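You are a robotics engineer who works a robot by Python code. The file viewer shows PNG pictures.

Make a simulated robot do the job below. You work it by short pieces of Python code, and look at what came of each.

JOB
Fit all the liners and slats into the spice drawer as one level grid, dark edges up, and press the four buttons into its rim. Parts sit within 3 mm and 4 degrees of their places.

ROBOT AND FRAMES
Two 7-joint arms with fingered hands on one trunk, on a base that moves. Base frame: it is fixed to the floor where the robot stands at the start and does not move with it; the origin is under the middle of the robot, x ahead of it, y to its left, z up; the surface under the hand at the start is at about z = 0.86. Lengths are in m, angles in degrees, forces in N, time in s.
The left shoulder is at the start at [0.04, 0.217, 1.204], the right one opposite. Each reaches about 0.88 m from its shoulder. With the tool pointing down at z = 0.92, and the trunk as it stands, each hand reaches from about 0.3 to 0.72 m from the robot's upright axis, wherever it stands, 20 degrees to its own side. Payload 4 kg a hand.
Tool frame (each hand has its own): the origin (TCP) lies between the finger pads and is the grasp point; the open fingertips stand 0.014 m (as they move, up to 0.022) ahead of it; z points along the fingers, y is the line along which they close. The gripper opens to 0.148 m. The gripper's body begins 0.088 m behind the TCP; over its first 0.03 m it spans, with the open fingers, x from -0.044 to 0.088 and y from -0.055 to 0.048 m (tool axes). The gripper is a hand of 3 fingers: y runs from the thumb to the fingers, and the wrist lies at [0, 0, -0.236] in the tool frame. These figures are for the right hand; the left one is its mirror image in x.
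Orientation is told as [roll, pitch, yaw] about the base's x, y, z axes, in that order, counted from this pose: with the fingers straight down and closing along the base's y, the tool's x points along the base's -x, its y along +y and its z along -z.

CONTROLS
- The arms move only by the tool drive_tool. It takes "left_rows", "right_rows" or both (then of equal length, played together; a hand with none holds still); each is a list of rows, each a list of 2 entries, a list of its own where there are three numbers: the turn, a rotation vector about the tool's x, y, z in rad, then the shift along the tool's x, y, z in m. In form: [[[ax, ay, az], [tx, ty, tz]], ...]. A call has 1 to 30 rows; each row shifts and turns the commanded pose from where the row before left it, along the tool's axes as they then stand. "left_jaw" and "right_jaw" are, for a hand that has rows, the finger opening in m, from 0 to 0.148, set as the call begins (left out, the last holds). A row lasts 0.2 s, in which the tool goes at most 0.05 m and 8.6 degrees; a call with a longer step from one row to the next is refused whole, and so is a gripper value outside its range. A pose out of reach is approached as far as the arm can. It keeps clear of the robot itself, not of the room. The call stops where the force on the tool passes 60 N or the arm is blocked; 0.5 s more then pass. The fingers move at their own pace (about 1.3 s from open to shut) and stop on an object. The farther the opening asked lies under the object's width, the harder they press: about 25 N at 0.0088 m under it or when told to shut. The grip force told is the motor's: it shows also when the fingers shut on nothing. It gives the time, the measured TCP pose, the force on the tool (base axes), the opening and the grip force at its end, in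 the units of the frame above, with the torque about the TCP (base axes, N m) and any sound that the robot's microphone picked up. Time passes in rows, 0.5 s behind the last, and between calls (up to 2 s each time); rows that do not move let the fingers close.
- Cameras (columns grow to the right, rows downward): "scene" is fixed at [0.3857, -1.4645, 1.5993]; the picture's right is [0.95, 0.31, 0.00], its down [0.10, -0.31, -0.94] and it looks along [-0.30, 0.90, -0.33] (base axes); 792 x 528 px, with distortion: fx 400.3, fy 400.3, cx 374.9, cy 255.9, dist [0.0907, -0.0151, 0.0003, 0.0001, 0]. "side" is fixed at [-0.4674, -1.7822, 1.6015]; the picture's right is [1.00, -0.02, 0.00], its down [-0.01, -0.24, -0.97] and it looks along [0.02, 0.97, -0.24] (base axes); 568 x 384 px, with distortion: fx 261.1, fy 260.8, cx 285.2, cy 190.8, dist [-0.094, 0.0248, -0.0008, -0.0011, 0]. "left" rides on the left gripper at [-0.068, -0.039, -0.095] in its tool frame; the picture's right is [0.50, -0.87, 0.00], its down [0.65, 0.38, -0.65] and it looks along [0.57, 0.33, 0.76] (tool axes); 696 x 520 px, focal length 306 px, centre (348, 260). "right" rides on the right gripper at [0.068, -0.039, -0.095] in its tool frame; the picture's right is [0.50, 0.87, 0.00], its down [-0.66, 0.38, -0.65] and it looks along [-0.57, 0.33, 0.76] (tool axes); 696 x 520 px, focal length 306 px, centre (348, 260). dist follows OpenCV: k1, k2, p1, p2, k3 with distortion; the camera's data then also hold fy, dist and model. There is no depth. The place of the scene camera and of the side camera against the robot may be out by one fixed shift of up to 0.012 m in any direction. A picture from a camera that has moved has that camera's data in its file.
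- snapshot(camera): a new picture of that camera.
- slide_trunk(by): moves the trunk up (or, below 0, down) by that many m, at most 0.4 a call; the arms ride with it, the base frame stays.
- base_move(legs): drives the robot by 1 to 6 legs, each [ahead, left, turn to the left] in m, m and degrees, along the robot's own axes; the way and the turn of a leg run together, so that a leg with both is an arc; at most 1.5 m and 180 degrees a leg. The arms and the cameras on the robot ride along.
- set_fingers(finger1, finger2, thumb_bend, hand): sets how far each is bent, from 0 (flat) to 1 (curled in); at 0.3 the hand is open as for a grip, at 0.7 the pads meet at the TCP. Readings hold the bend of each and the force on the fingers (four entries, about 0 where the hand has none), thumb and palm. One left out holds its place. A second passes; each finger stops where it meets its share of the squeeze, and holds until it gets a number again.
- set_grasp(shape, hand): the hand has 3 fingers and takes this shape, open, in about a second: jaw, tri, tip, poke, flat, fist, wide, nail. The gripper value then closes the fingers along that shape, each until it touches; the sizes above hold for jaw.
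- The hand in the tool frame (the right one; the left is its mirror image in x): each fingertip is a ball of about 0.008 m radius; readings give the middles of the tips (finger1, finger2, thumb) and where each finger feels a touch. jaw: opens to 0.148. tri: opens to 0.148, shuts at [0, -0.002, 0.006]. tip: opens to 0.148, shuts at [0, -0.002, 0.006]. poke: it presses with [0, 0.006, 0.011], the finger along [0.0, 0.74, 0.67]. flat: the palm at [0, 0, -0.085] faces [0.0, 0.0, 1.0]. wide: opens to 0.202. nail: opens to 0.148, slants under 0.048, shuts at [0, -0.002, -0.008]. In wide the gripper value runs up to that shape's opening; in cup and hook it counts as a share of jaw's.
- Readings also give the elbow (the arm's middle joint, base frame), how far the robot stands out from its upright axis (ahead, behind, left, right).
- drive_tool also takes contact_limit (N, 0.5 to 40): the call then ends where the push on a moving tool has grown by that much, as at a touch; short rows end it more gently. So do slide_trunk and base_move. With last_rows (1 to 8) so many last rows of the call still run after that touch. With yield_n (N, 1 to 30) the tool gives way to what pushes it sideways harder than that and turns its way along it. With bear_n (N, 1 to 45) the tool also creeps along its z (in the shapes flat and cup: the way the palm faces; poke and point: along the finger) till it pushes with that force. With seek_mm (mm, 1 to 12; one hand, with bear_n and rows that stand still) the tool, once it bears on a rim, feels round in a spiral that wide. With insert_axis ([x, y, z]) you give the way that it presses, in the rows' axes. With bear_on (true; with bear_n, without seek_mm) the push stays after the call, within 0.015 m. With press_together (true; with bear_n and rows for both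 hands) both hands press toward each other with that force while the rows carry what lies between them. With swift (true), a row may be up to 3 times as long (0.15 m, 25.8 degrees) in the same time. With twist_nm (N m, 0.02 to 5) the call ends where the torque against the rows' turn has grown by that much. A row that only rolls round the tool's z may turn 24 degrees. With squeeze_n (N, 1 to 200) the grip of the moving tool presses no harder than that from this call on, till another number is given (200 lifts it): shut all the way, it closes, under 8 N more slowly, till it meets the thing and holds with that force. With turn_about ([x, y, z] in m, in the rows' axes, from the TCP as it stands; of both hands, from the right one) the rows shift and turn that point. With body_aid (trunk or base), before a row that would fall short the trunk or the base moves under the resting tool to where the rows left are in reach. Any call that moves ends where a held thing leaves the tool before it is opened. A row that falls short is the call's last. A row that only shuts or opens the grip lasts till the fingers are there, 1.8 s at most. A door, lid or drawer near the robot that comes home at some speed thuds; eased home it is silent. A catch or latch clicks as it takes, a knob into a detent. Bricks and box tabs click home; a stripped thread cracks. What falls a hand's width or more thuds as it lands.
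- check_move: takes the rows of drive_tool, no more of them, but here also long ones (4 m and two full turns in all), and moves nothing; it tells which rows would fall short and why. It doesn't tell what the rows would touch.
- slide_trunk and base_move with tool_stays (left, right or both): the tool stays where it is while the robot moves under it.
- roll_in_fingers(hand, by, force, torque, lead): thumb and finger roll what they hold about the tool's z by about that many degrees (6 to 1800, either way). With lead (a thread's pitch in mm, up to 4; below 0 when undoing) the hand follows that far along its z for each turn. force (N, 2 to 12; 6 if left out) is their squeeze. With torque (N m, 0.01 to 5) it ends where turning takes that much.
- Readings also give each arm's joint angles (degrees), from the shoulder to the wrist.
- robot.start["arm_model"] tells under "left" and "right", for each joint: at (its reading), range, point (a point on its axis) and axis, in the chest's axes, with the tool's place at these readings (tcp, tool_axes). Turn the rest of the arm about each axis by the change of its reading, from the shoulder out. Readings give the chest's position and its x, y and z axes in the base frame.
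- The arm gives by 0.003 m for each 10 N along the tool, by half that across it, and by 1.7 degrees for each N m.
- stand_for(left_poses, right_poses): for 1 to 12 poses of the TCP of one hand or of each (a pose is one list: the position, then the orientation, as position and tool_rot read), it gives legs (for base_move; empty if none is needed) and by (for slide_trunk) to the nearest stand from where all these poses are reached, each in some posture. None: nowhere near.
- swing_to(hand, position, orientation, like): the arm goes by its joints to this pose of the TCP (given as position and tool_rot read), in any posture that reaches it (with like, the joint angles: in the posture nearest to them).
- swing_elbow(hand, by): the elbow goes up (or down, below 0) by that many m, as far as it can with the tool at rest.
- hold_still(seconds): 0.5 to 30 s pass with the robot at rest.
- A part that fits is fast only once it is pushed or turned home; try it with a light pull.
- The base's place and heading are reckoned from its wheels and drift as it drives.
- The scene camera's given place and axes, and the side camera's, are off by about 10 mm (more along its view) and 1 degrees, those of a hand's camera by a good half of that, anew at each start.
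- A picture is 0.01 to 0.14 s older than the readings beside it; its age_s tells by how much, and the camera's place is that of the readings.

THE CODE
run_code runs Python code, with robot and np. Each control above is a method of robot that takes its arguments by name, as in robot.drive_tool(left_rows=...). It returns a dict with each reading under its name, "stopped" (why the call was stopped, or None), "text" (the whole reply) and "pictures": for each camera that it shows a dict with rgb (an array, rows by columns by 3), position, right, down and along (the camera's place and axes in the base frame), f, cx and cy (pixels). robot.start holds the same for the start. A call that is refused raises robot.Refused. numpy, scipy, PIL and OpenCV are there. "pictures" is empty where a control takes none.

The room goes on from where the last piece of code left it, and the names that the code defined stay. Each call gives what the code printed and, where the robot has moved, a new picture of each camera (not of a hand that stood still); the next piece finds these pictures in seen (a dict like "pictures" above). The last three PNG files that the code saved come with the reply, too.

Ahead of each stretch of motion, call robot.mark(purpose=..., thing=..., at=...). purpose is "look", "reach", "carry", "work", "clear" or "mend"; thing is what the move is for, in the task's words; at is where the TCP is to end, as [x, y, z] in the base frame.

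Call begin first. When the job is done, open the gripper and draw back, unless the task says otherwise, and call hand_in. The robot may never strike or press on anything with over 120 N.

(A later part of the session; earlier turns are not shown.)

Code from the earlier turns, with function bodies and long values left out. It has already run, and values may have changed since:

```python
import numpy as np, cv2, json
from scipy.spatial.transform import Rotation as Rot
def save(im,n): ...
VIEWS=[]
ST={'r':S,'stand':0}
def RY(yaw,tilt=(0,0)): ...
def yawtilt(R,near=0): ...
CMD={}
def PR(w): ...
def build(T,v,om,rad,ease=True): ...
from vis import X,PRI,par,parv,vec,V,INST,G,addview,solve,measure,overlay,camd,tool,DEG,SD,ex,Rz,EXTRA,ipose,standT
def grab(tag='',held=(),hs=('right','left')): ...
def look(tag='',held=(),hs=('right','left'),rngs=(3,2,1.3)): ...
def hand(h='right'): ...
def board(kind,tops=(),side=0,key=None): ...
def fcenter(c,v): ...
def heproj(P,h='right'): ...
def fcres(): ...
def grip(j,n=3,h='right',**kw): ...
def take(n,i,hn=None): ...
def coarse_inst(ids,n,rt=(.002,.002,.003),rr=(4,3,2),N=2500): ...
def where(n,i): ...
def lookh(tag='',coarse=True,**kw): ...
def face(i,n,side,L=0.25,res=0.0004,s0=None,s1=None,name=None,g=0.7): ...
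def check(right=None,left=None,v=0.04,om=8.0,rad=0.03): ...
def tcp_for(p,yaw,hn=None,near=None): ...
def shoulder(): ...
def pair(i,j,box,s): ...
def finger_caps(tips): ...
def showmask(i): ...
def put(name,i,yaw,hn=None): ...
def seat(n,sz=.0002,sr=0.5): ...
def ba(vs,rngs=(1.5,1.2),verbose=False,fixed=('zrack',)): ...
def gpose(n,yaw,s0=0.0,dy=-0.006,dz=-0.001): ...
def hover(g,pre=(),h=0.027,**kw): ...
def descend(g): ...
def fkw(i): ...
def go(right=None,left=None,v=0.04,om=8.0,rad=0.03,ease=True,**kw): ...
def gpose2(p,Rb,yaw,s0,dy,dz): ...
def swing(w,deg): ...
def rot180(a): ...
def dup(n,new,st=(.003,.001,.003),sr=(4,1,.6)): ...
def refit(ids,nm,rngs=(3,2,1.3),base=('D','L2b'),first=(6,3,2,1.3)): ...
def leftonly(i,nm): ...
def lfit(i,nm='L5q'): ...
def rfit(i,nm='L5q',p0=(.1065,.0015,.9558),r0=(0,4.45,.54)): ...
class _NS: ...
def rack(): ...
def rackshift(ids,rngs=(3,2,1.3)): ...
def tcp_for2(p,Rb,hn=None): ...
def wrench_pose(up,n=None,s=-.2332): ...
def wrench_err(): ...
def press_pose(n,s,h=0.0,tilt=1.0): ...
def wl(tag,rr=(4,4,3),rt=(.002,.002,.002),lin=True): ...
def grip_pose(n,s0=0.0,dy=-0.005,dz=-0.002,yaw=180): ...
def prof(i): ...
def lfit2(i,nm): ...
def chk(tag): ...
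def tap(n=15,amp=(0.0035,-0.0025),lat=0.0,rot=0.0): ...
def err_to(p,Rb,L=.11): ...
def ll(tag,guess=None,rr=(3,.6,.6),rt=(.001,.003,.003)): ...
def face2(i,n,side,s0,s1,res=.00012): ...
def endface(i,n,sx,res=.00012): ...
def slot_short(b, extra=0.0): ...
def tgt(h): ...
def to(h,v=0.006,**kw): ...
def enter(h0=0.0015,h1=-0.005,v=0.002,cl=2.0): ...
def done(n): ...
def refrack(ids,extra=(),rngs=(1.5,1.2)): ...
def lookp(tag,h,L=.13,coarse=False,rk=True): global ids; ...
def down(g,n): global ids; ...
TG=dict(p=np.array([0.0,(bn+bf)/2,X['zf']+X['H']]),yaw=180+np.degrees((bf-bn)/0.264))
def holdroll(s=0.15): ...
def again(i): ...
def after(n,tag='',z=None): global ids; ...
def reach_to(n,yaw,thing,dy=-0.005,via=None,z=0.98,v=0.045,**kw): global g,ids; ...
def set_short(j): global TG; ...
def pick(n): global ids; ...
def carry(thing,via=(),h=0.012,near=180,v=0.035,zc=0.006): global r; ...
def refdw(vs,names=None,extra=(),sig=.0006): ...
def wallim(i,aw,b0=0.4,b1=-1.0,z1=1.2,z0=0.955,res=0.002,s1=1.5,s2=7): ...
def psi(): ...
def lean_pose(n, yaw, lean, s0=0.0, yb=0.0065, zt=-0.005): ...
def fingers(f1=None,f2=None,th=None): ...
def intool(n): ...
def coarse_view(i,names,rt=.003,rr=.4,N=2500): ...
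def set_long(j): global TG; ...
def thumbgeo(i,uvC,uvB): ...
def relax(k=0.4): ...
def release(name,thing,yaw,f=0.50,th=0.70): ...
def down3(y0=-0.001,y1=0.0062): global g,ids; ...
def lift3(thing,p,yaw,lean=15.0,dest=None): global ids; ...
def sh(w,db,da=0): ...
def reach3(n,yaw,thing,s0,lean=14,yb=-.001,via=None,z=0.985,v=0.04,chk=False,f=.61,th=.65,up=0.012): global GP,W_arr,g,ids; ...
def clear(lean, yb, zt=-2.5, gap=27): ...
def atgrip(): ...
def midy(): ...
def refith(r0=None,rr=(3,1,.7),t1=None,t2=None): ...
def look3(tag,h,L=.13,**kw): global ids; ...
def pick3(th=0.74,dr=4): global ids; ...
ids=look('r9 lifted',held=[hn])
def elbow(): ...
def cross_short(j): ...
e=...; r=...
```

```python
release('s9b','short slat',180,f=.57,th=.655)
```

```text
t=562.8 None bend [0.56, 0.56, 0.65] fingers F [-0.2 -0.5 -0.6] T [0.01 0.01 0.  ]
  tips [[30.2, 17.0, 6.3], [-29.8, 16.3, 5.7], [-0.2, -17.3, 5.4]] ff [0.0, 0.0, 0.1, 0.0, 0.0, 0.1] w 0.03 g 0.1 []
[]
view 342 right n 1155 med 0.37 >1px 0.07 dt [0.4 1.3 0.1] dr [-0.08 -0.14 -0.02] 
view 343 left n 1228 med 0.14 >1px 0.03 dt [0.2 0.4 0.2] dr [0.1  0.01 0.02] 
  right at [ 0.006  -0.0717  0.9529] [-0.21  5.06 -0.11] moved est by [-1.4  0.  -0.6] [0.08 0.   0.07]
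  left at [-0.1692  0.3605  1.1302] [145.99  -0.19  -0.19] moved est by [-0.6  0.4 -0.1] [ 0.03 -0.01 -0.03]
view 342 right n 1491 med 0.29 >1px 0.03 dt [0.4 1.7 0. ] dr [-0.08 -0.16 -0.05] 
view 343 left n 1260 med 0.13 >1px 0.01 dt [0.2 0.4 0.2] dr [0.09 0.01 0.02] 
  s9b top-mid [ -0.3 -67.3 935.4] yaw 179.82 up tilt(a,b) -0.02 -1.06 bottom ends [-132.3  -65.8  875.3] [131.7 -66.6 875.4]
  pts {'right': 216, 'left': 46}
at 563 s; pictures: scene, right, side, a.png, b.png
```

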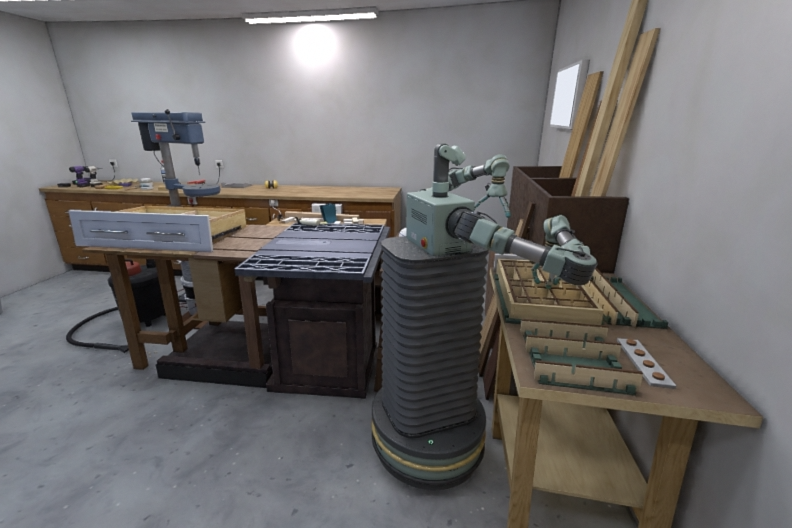

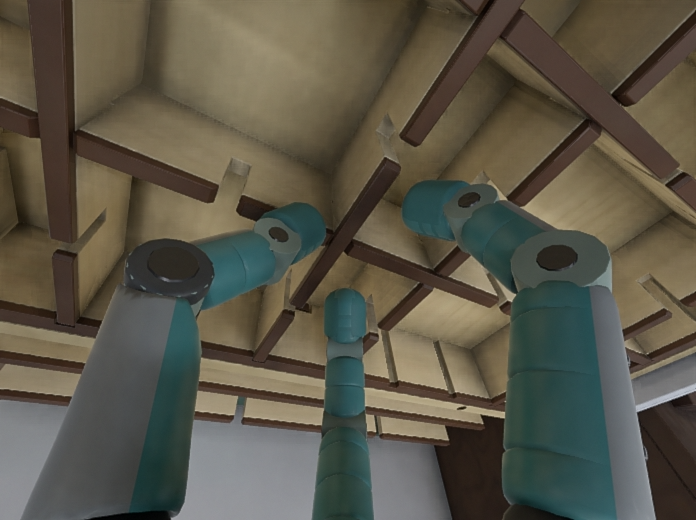

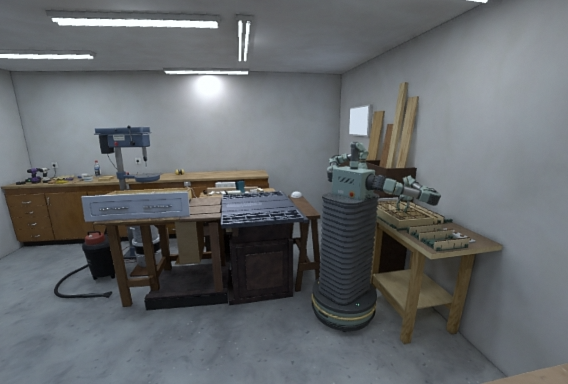

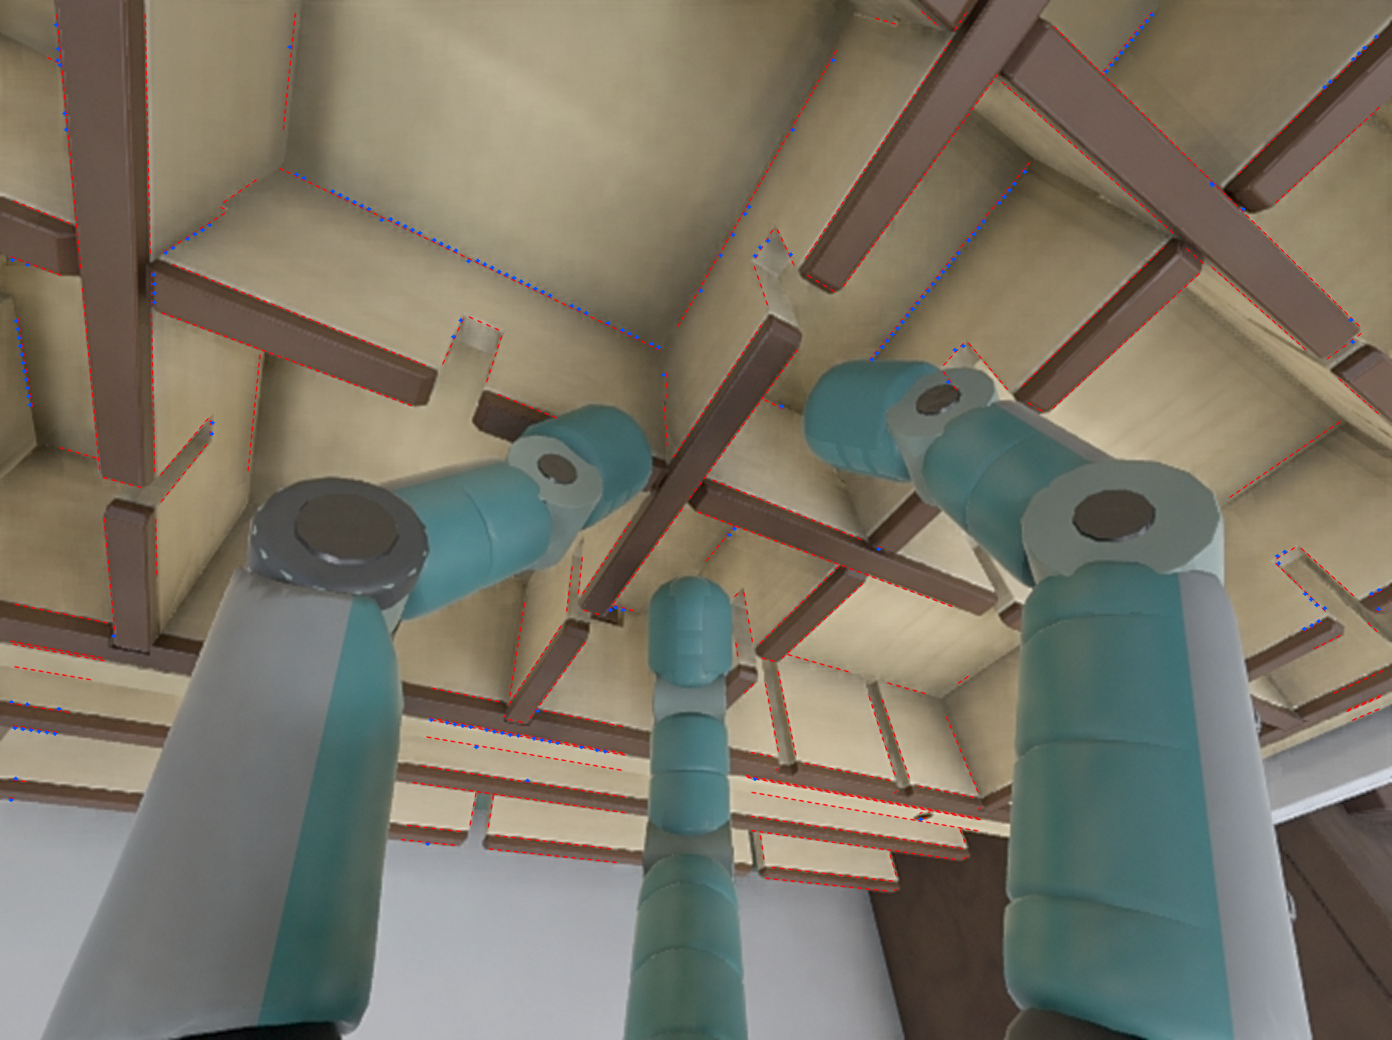

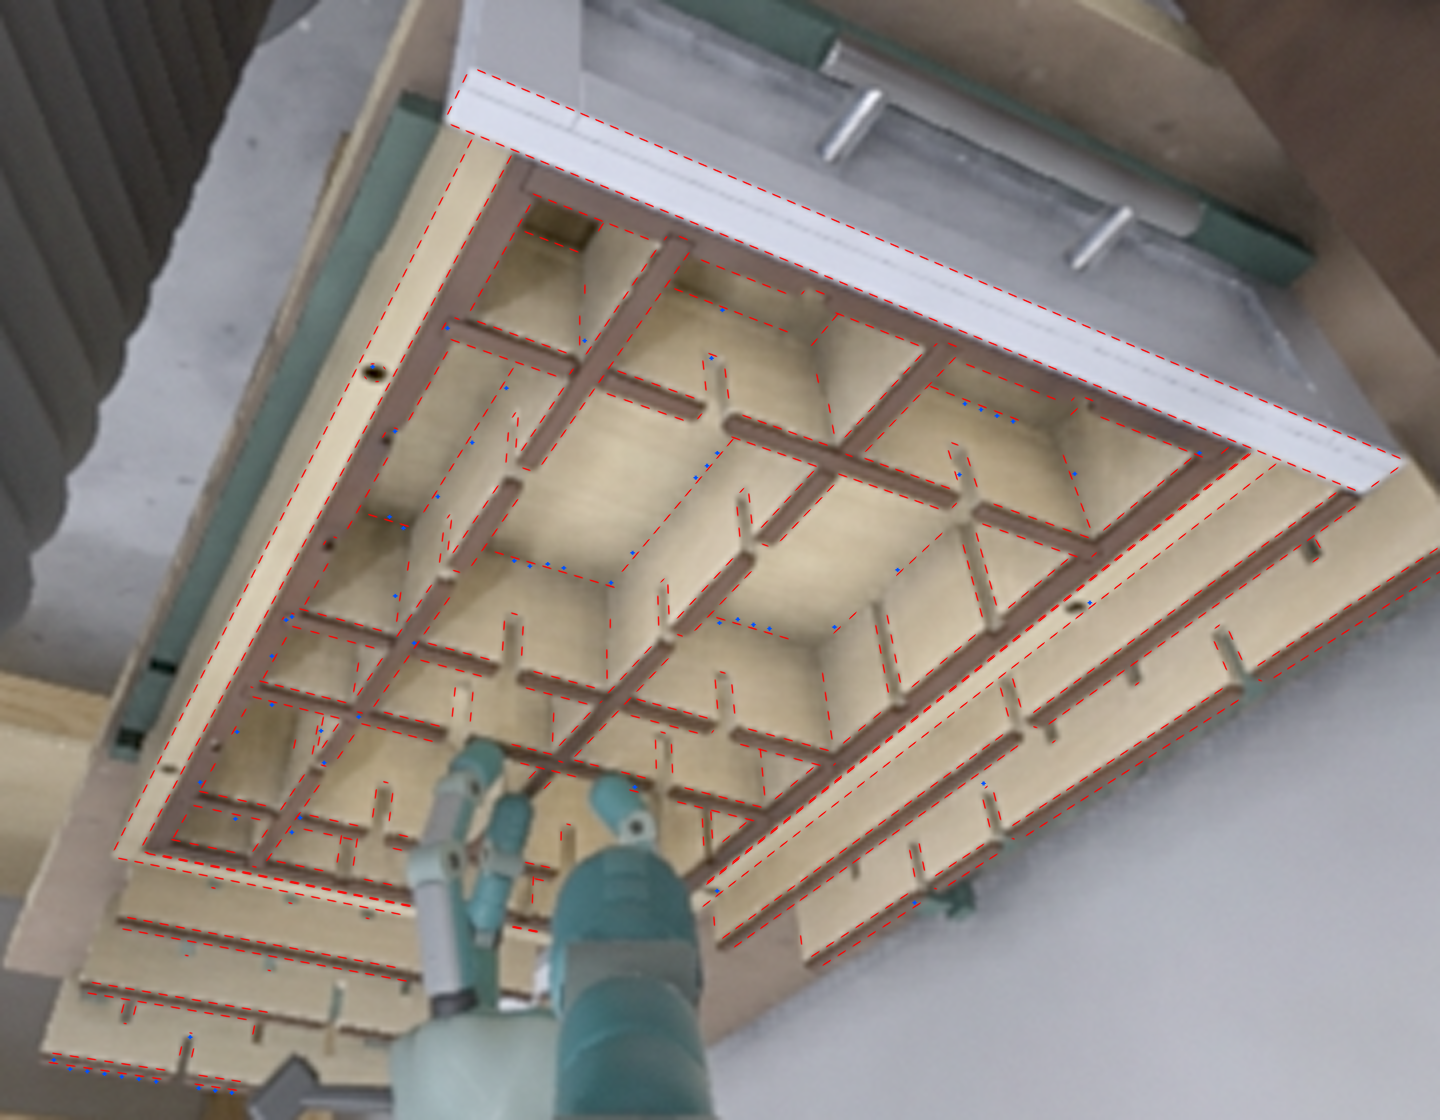

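```python
done('s9b')
ok=reach3('L3',90,'long slat',0.0,lean=3,z=.98,v=.04,chk=True)
g=lean_pose('L3',90,3,s0=0,yb=0,zt=-.0025); g2=lean_pose('L3',90,9,s0=0,yb=0.005,zt=-.0025); hi=g2.copy(); hi[2]=1.014
def lp(a,b,z,yaw,lean):
    y,t=yawtilt(RY(yaw)@Rot.from_rotvec([-lean*DEG,0,0]).as_matrix(),yaw); return np.r_[a,b,z,y,t]
u=CMD['right'].copy(); u[2]=.98; a=g.copy(); a[2]=.975
r=check(right=[u,a,g,g2,hi,lp(.19,0,1.016,110,9),lp(.12,0,1.016,160,9),lp(.09,0,1.016,220,9),lp(.068,0,1.01,270,9),lp(.068,0,.95,270,9)],v=.06,rad=.002)
print([ (round(x*1e3),) for x in []]); print(INST['L3'])
```

```text
view 342 right n 1500 med 0.29 >1px 0.03 dt [0.4 1.7 0.1] dr [-0.08 -0.15 -0.05] 
view 343 left n 1261 med 0.13 >1px 0.01 dt [0.2 0.4 0.2] dr [0.09 0.01 0.02] 
  s9b top-mid [ -0.3 -67.3 935.4] yaw 179.83 up tilt(a,b) -0.01 -1.11 bottom ends [-132.3  -65.8  875.4] [131.7 -66.6 875.4]
every row is in reach
every row is in reach
[]
{'mode': 'free', 'shape': <function board.<locals>.f at 0x7f02ac28d940>, 'yaw': 270, 'base': 'L3'}
at 563 s; pictures: scene, side
```

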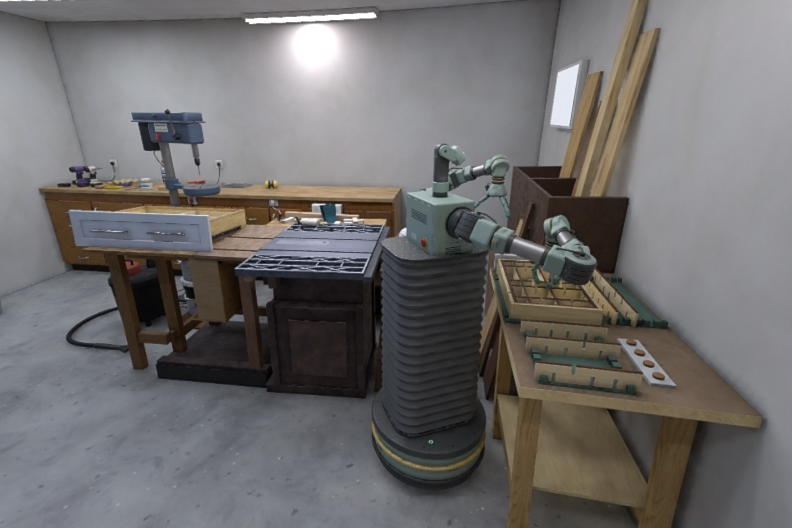

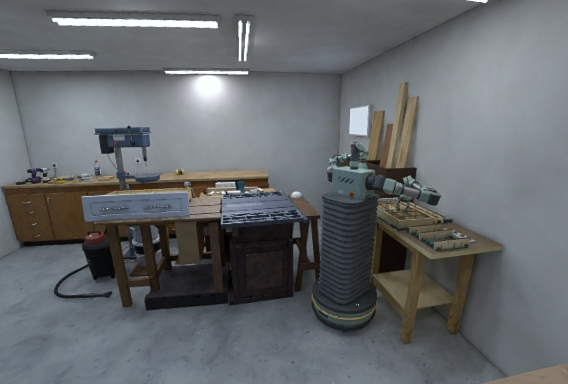

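```python
ok=reach3('L3',90,'long slat',0.0,lean=3,z=.98,v=.04,f=.61,th=.65)
save(overlay(ids[0]),'a.png')
```

```text
every row is in reach
t=566.2 right cmd [0.262  0.0006 0.9536] [90.  0.  3.] err [ 2.2  0.4 -2.1  0.  -0.2 -0.2] F [ 0.2  0.9 -0.3] T [ 0.05 -0.01  0.03] w 0.0301 g 0.1 q [  89   28  -91   44 -123  110    9]
   ['stops so far: 1, the hardest at 65 N']
t=567.8 None bend [0.61, 0.61, 0.65] fingers F [-0.5 -0.6 -1. ] T [-0.03  0.02 -0.04]
  tips [[21.2, 12.0, 5.5], [-21.6, 12.0, 5.4], [-0.2, -17.3, 5.4]] ff [0.0, 0.0, 0.0, 0.0, 0.1, 0.0] w 0.0212 g 0.1 []
view 344 right n 1068 med 0.32 >1px 0.07 dt [-0.4 -0.2 -0.3] dr [0.01 0.02 0.04] 
view 345 left n 1407 med 0.14 >1px 0.02 dt [ 0.  -0.2  0.7] dr [ 0.01 -0.06  0.07] 
  right at [0.2633 0.0005 0.9524] [90.06 -0.19  3.04] moved est by [ 1.3 -0.1 -1.2] [ 0.06 -0.19  0.04]
  left at [-0.1693  0.3608  1.1303] [145.97  -0.2   -0.18] moved est by [-0.   0.3  0.1] [-0.02 -0.01  0.01]
view 344 right n 1038 med 0.22 >1px 0.03 dt [-0.7  0.  -0.5] dr [0.01 0.06 0.09] 
view 345 left n 1389 med 0.13 >1px 0.01 dt [ 0.  -0.2  0.6] dr [ 0.01 -0.06  0.06] 
  right at [0.263  0.0007 0.9522] [90.1  -0.19  3.08] moved est by [-0.3  0.3 -0.2] [ 0.04 -0.    0.03]
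  L3 top-mid [263.    0.6 929.2] yaw -89.93 up tilt(a,b) 0.04 -0.03 bottom ends [ 263.2 -231.3  869.1] [262.7 232.7 869.3]
board in tool [ 0.  -1.3 23. ] tips in board frame [[21.1, -12.3, 18.2], [-21.7, -12.3, 18.2], [-0.3, 16.9, 16.7]]
at 568 s; pictures: scene, right, side, a.png
```

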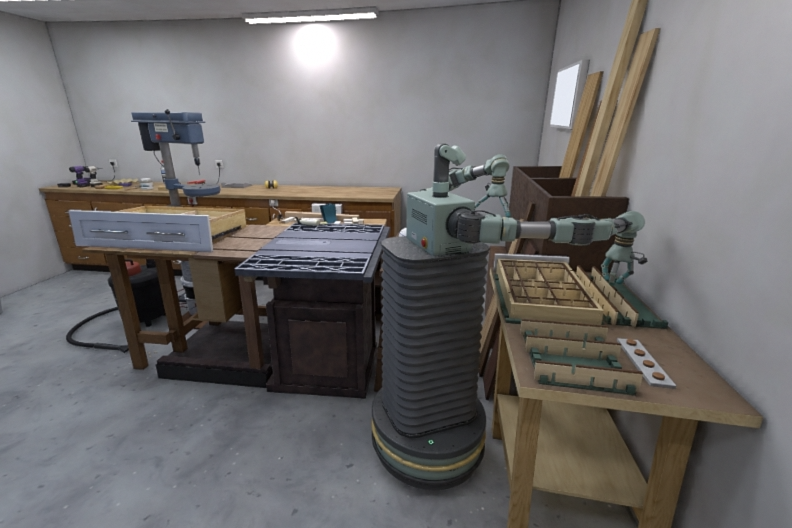

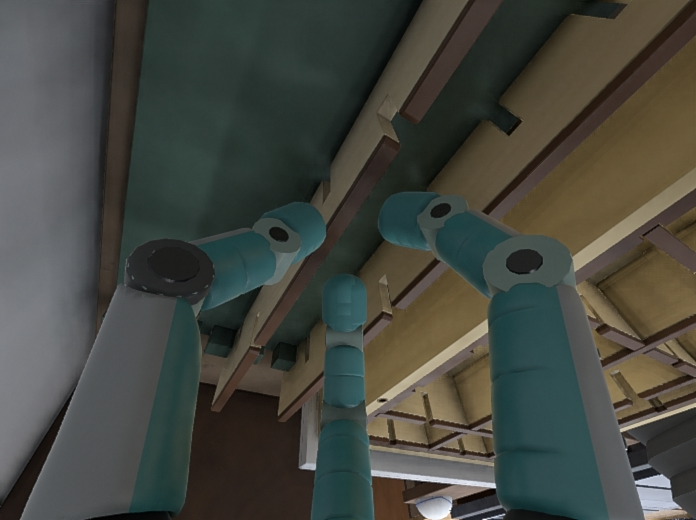

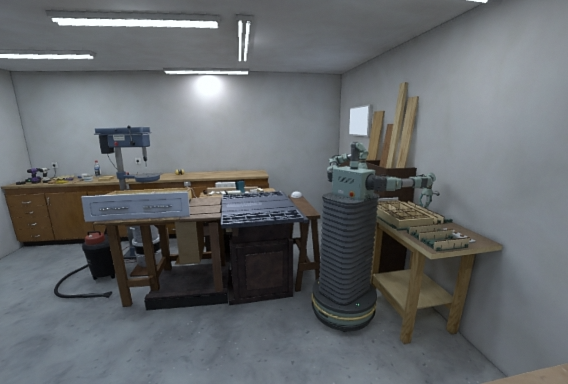

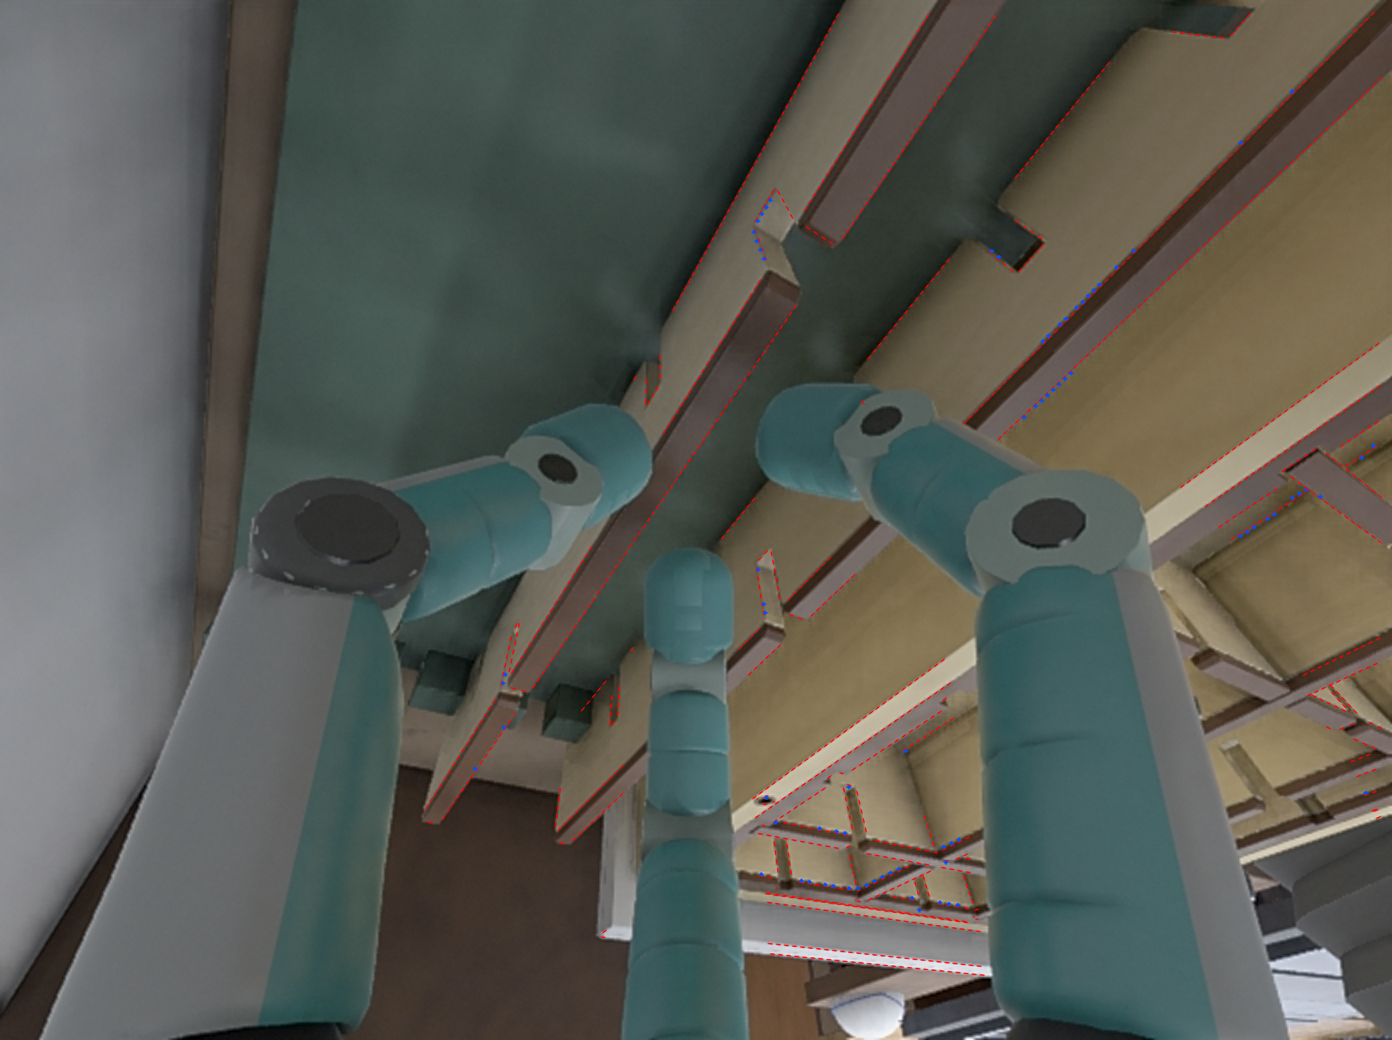

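```python
down3(y0=-0.0015,y1=0.001)
t=np.array(ST['r']['right_fingertips']); p,R=tool(ids[0]); q,Q=ipose('L3',ids[0]); tb=[Q.T@(p+R@x-q) for x in t]
if all(-.0105<x[2]<-.006 for x in tb):
    pick3(.75)
save(overlay(ids[0]),'a.png')
```

```text
t=569.5 right cmd [0.2639 0.0006 0.9266] [90.  0.  3.] err [ 0.1 -1.3 -0.   0.1 -0.1  0.1] F [-0.5  0.8 -0.3] T [-0.03  0.    0.01] w 0.0212 g 0.0 q [  86   29  -90   43 -123  107   10]
   ['stops so far: 1, the hardest at 65 N']
view 346 right n 625 med 0.31 >1px 0.05 dt [-1.5  1.1 -0.1] dr [ 0.04  0.04 -0.05] 
view 347 left n 1303 med 0.14 >1px 0.02 dt [ 0.  -0.3  0.6] dr [ 0.01 -0.07  0.07] 
  right at [ 0.263  -0.0004  0.9272] [90.09 -0.16  3.15] moved est by [-0.9 -1.1  0.6] [ 0.09 -0.16  0.15]
  left at [-0.1693  0.3608  1.1302] [145.97  -0.19  -0.18] moved est by [ 0. -0. -0.] [ 0.01  0.   -0.  ]
  coarse L3 [0.5 0.2 0.3] [-0.21  0.02  0.03] score 0.70
view 346 right n 949 med 0.26 >1px 0.04 dt [-1.6  1.4 -0.2] dr [ 0.04  0.06 -0.05] 
view 347 left n 1394 med 0.14 >1px 0.02 dt [ 0.  -0.3  0.6] dr [ 0.01 -0.07  0.07] 
  right at [ 0.2629 -0.0002  0.9271] [90.09 -0.16  3.17] moved est by [-0.1  0.2 -0.1] [ 0.   -0.    0.02]
  L3 top-mid [263.1   0.5 929.2] yaw -89.91 up tilt(a,b) 0.15 -0.04 bottom ends [ 263.3 -231.4  869.1] [262.6 232.6 869.4]
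board in tool [-0.7 -0.1 -2.1] tips in board frame [[22.0, -12.5, -6.9], [-20.8, -12.5, -7.0], [0.6, 16.8, -8.4]]
  tips [[21.2, 12.0, 5.5], [-21.6, 12.0, 5.4], [-0.2, -17.3, 5.4]] ff [0.1, 0.0, 0.0, 0.0, 0.1, 0.0] w 0.0212 g 0.0 []
t=570.6 None bend [0.6, 0.6, 0.72] fingers F [ 4.3  0.8 -0.6] T [ 0.09 -0.03 -0.01]
  tips [[22.0, 15.9, 6.3], [-21.7, 14.6, 5.8], [0.3, -1.5, 3.8]] ff [9.3, 9.4, 0.0, 0.0, 22.1, 0.0] w 0.0134 g 20.5 [('right_touch', [[0.0216, 0.0098, 0.0054], [-0.0221, 0.0106, 0.0064], [-0.0003, 0.0021, 0.0035]])]
view 348 right n 627 med 0.30 >1px 0.05 dt [-1.7  0.8  0.5] dr [-0.    0.01  0.08] 
view 349 left n 1307 med 0.14 >1px 0.02 dt [ 0.1 -0.2  0.6] dr [ 0.01 -0.06  0.07] 
  right at [0.2648 0.     0.9267] [90.14 -0.11  3.03] moved est by [ 2.   0.2 -0.5] [ 0.05  0.05 -0.14]
  left at [-0.169   0.3607  1.1302] [145.98  -0.19  -0.16] moved est by [ 0.3 -0.1 -0. ] [0.   0.01 0.02]
roll guess 7.255680422862973
  coarse L3h348 [0.3 0.6 0.4] [-2.16 -0.18 -0.04] score 0.68
view 348 right n 923 med 0.29 >1px 0.04 dt [-1.7  0.7  0.4] dr [0.01 0.01 0.07] 
view 349 left n 1381 med 0.14 >1px 0.01 dt [ 0.  -0.2  0.6] dr [ 0.01 -0.06  0.08] 
  right at [ 0.2648 -0.0001  0.9266] [90.12 -0.1   3.03] moved est by [-0.1 -0.1 -0. ] [-0.02  0.01  0.  ]
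L3h348.t0=-0.51(0.06)  L3h348.t1=6.38(0.06)  L3h348.t2=-2.49(0.12)  L3h348.r0=5.14(0.06)  L3h348.r1=-0.11(0.04)  L3h348.r2=-0.03(0.02)
  L3h348 top-mid [258.5   0.4 929.4] yaw -89.92 up tilt(a,b) -5.12 -0.01 bottom ends [ 264.2 -231.6  869.7] [263.6 232.4 869.7]
board in tool [-0.5  6.4 -2.5] tips in board frame [[22.5, -10.7, -7.3], [-21.2, -9.3, -7.1], [0.8, 6.9, -7.3]]
  pts {'right': 313, 'left': 87}
at 571 s; pictures: scene, right, side, a.png
```

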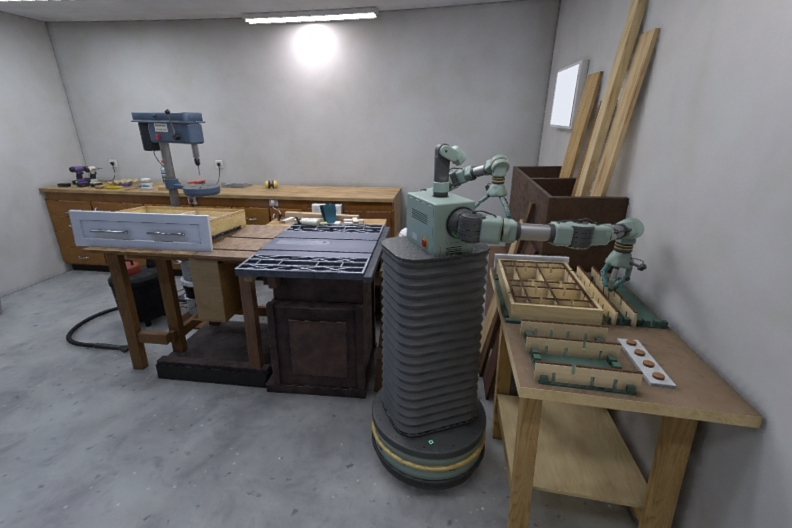

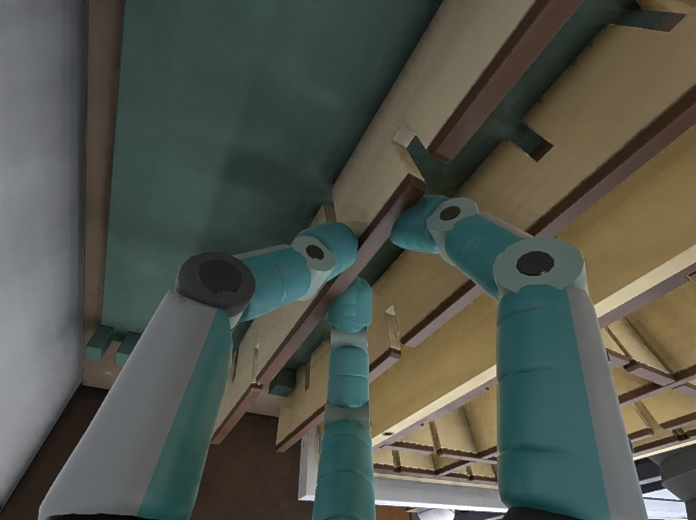

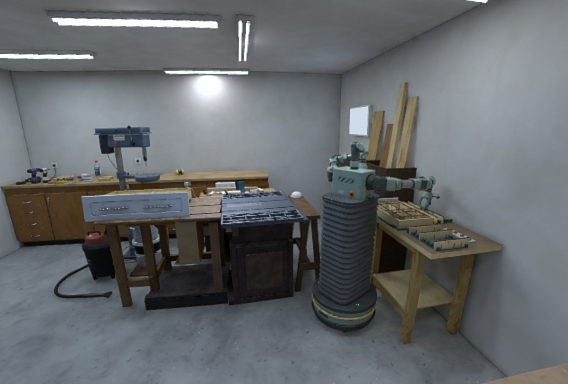

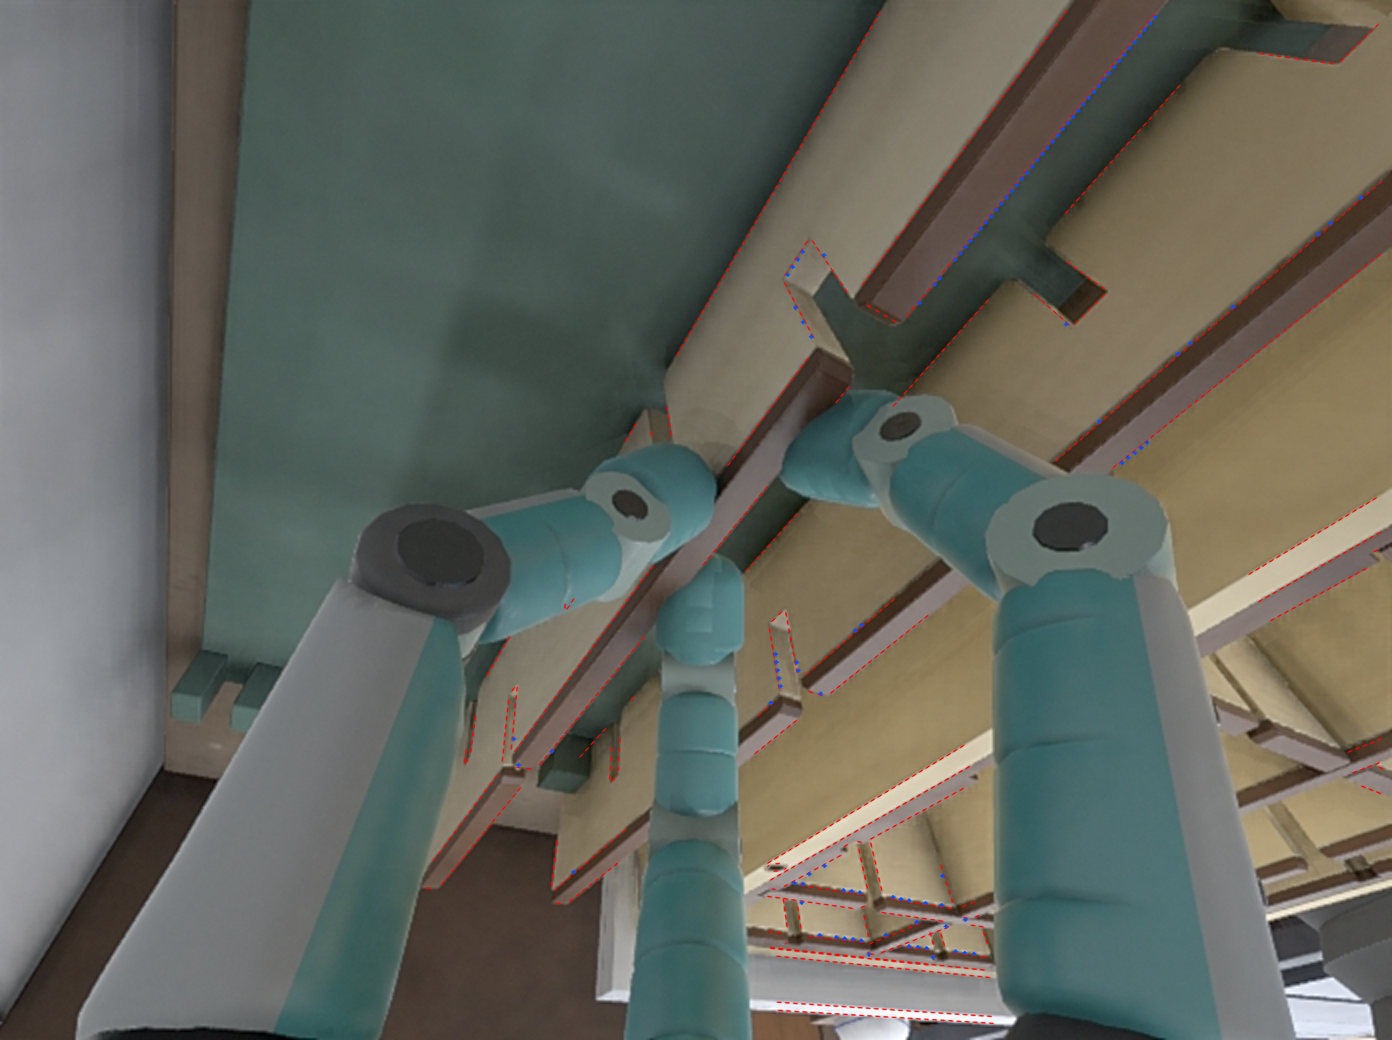

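```python
set_long(0)
dest=tcp_for(tgt(-.04),TG['yaw'],near=270); print(dest)
ok=lift3('long slat',[.263,.0005,.929],270,lean=8.0,dest=dest[:3])
hn=again(len(VIEWS)); ids=look('L3 lifted',held=[hn]); refith(rr=(3,1,.7)); ST['ids']=ids
save(overlay(ids[0]),'a.png')
```

```text
target {'p': array([0.0714, 0.0001, 0.9355]), 'yaw': np.float64(89.93928234703698)} 0.07112867703928298 0.0716235676608035
[  0.0654   0.0006   0.9526 269.9817   0.0843  -8.1596]
t=573.0 right cmd [ 0.269  -0.0001  0.9546] [90.04 -0.09  8.  ] err [ 2.9  0.8 -0.3 -0.1  0.2  0. ] F [ 0.3 -0.  -0.9] T [-0.03  0.01  0.02] w 0.013 g 17.7 q [  89   16  -95   13 -121  117  -13]
   ['stops so far: 1, the hardest at 65 N']
  tips [[21.8, 12.4, 6.6], [-21.8, 12.5, 5.8], [-0.5, -6.3, 4.3]] ff [8.8, 8.5, 0.0, 0.0, 17.3, 0.0] w 0.013 g 17.7 [('right_touch', [[0.0209, 0.0055, 0.0056], [-0.0221, 0.0069, 0.0062], [-0.0002, -0.0004, 0.0038]])]
view 350 right n 742 med 0.25 >1px 0.06 dt [-0.9  1.   0.7] dr [ 0.07 -0.    0.06] 
view 351 left n 1306 med 0.15 >1px 0.02 dt [ 0.  -0.2  0.7] dr [ 0.   -0.06  0.07] 
  right at [0.2705 0.0015 0.9547] [90.1   0.07  8.05] moved est by [1.5 1.6 0.1] [0.06 0.16 0.05]
  left at [-0.1692  0.3609  1.1303] [145.97  -0.2   -0.19] moved est by [-0.3  0.2  0.1] [-0.01 -0.01 -0.03]
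  coarse L3h350 [ 0.1  0.3 -0.3] [-1.53 -0.62  0.2 ] score 0.75
view 350 right n 1010 med 0.24 >1px 0.02 dt [-0.9  1.1  0.7] dr [0.06 0.01 0.06] 
view 351 left n 1429 med 0.15 >1px 0.01 dt [-0.  -0.2  0.6] dr [ 0.01 -0.07  0.08] 
  right at [0.2705 0.0016 0.9547] [90.1   0.06  8.07] moved est by [-0.  0. -0.] [-0.   -0.01  0.01]
L3h350.t0=-0.67(0.06)  L3h350.t1=2.79(0.05)  L3h350.t2=-2.26(0.11)  L3h350.r0=3.51(0.06)  L3h350.r1=-0.83(0.03)  L3h350.r2=0.18(0.02)
  L3h350 top-mid [268.1   2.2 957.3] yaw -89.70 up tilt(a,b) 1.53 0.56 bottom ends [ 267.7 -230.3  899.6] [265.3 233.6 895.1]
board in tool [-0.7  2.8 -2.3] tips in board frame [[22.3, -10.6, -8.0], [-21.2, -10.5, -6.7], [0.1, 8.3, -7.6]]
  pts {'right': 290, 'left': 137}
at 573 s; pictures: scene, right, side, a.png
```

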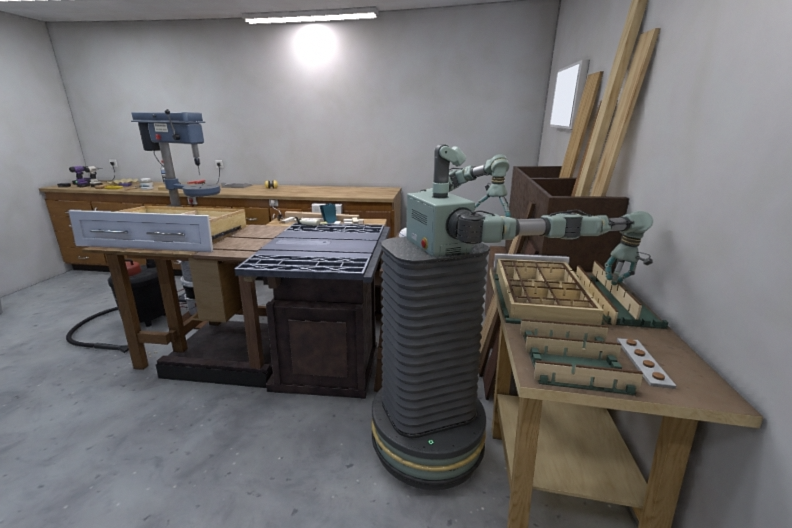

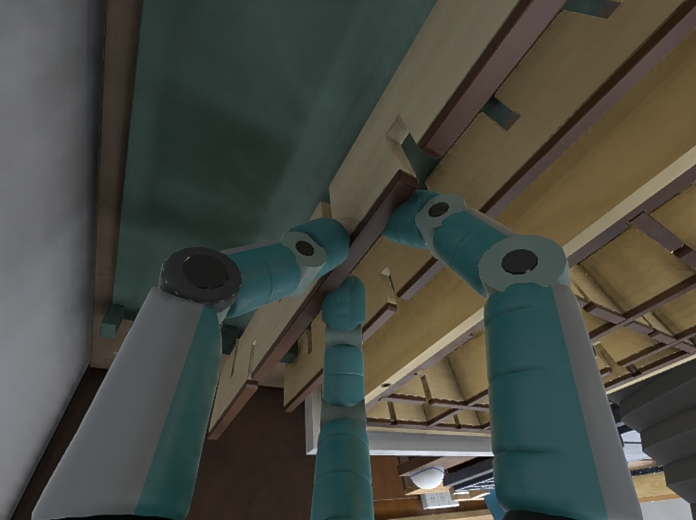

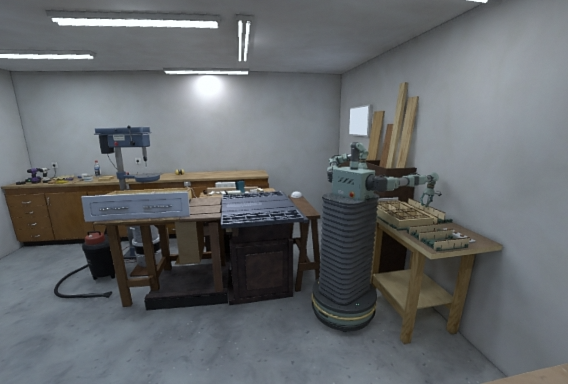

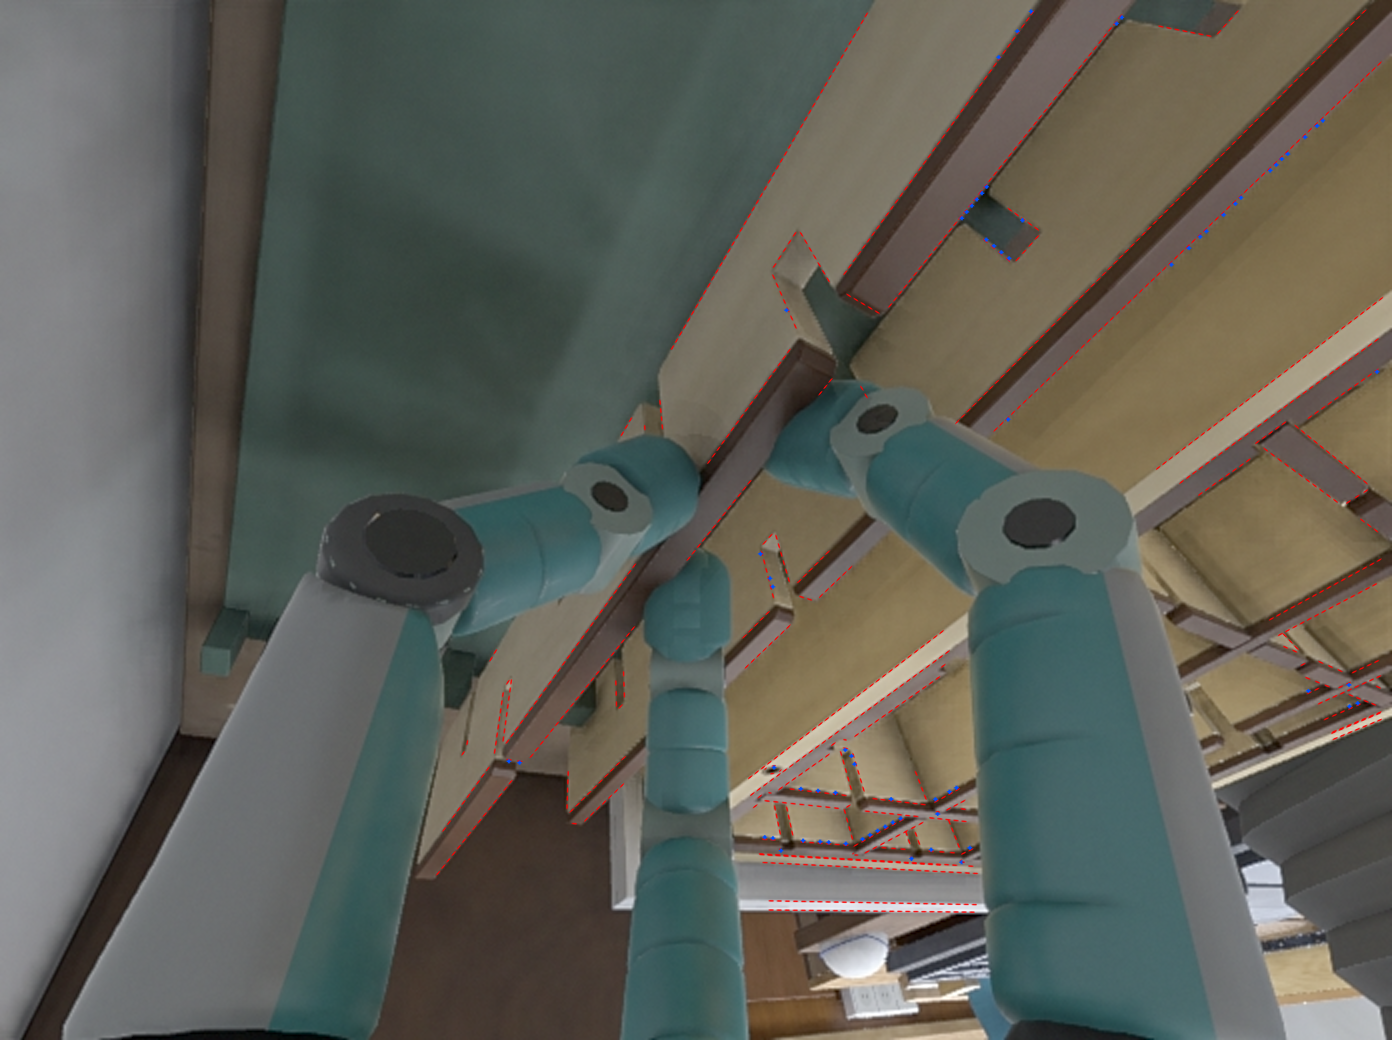

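```python
zt=tgt(.022)[2]
via=[tcp_for([a,0,zt],y,near=y-180) for a,y in ((.19,290),(.125,340),(.09,400))]
w=tcp_for(tgt(.012),TG['yaw'],near=270); u=tcp_for([.25,0,zt],270,near=90); u0=tcp_for([.262,.001,.985],270,near=90); u3=tcp_for([.075,0,zt-.003],440,near=260)
P=[u0,u]+via+[u3,w]
# clearance of the slat's ends to the wall along the path
Pd=build(dict(right=P),.035,7,.015)['right']; hn=ST['held']; Rh=INST[hn]['R']@ex(vec(hn+'.r',3)); mx=[]
for x in Pd:
    p_,R_=PR(x); mx.append([(p_+R_@(vec(hn+'.t',3)+Rh@[s*.232,0,-.06])) for s in (-1,1)])
mx=np.array(mx); print(len(Pd),'a',mx[...,0].min(),mx[...,0].max(),'b',mx[...,1].min(),mx[...,1].max(),'zmin over drawer',mx[(mx[...,0]<.22).any(1)][...,2].min())
r=check(right=P+[tcp_for(tgt(-.04),TG['yaw'],near=270)])
```

```text
30 a -0.12116351842693952 0.3483593426251861 b -0.23194896943929752 0.23336946954464854 zmin over drawer 0.9479252452827044
every row is in reach
at 573 s; pictures: scene, side
```

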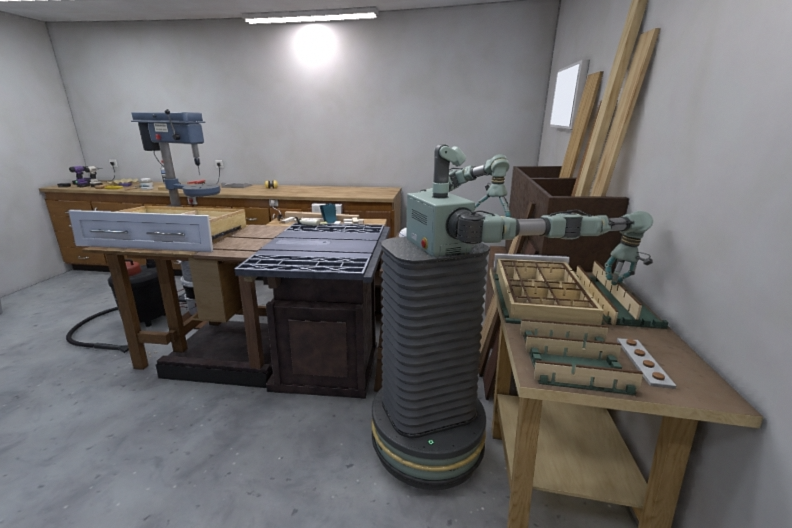

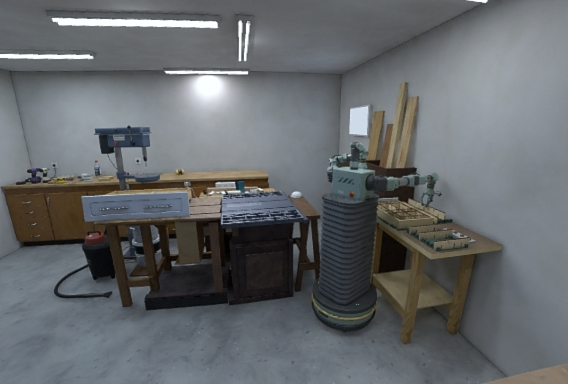

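```python
r=go(right=P,v=.03,om=6.5,rad=.015,still=1); W_arr=w
e=look3('L3 over place',.012,L=.23)
save(overlay(ids[0]),'a.png'); save(overlay(ids[1],(200,180,560,460),4),'b.png')
```

```text
t=581.3 right cmd [0.0689 0.0007 1.0054] [269.79  -0.65  -6.53] err [-1.6  0.7  0.6 -0.3 -0.  -0.3] F [ 0.  -0.5 -1.4] T [-0.   -0.01  0.01] w 0.0129 g 17.1 q [ 111   43 -111  114 -114   96 -110]
   ['stops so far: 1, the hardest at 65 N']
view 352 right n 1249 med 0.22 >1px 0.05 dt [-0.7 -0.8  0.6] dr [-0.01 -0.1   0.1 ] 
view 353 left n 1091 med 0.13 >1px 0.03 dt [ 0.  -0.2  0.6] dr [ 0.01 -0.07  0.07] 
  right at [ 0.0666 -0.0001  1.0061] [269.44  -0.7   -6.87] moved est by [-2.3 -0.8  0.7] [-0.35 -0.05 -0.34]
  left at [-0.1693  0.3608  1.1302] [145.96  -0.19  -0.19] moved est by [-0.  -0.1 -0. ] [-0.01  0.    0.  ]
  coarse L3h352 [-0.4  0.   0.1] [ 0.66 -0.32 -0.05] score 0.79
view 352 right n 1515 med 0.18 >1px 0.02 dt [-0.7 -0.8  0.6] dr [-0.02 -0.11  0.1 ] 
view 353 left n 1177 med 0.13 >1px 0.01 dt [ 0.  -0.2  0.7] dr [ 0.01 -0.06  0.07] 
  right at [ 0.0666 -0.      1.0061] [269.44  -0.71  -6.87] moved est by [-0.  0.  0.] [ 0.   -0.01 -0.  ]
L3h352.t0=-0.70(0.05)  L3h352.t1=2.77(0.05)  L3h352.t2=-2.27(0.12)  L3h352.r0=4.23(0.07)  L3h352.r1=-1.01(0.04)  L3h352.r2=0.05(0.02)
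  L3h352 top-mid [  69.1   -0.7 1008.7] yaw 89.46 up tilt(a,b) 0.37 -0.17 bottom ends [  66.5 -232.6  948. ] [ 70.9 231.4 949.3]
board in tool [-0.7  2.8 -2.3] tips in board frame [[21.9, -9.7, -7.9], [-21.2, -10.6, -6.5], [0.1, 8.2, -7.7]]
  pts {'right': 288, 'left': 107}
  err top-mid [-2.3 -0.8  0.7] bottom -s [-4.6 -0.6  0.1] +s [-0.8 -0.6  1.4] rot [ 0.17  0.37 -0.48]
  tips [[21.3, 11.4, 6.5], [-21.8, 12.5, 5.8], [-0.5, -6.3, 4.3]] ff [8.6, 8.4, 0.1, 0.0, 17.0, 0.0] w 0.0129 g 17.1 [('right_touch', [[0.0206, 0.0052, 0.0061], [-0.022, 0.0073, 0.006], [0.0001, -0.0009, 0.0034]])]
at 581 s; pictures: scene, right, side, a.png, b.png
```

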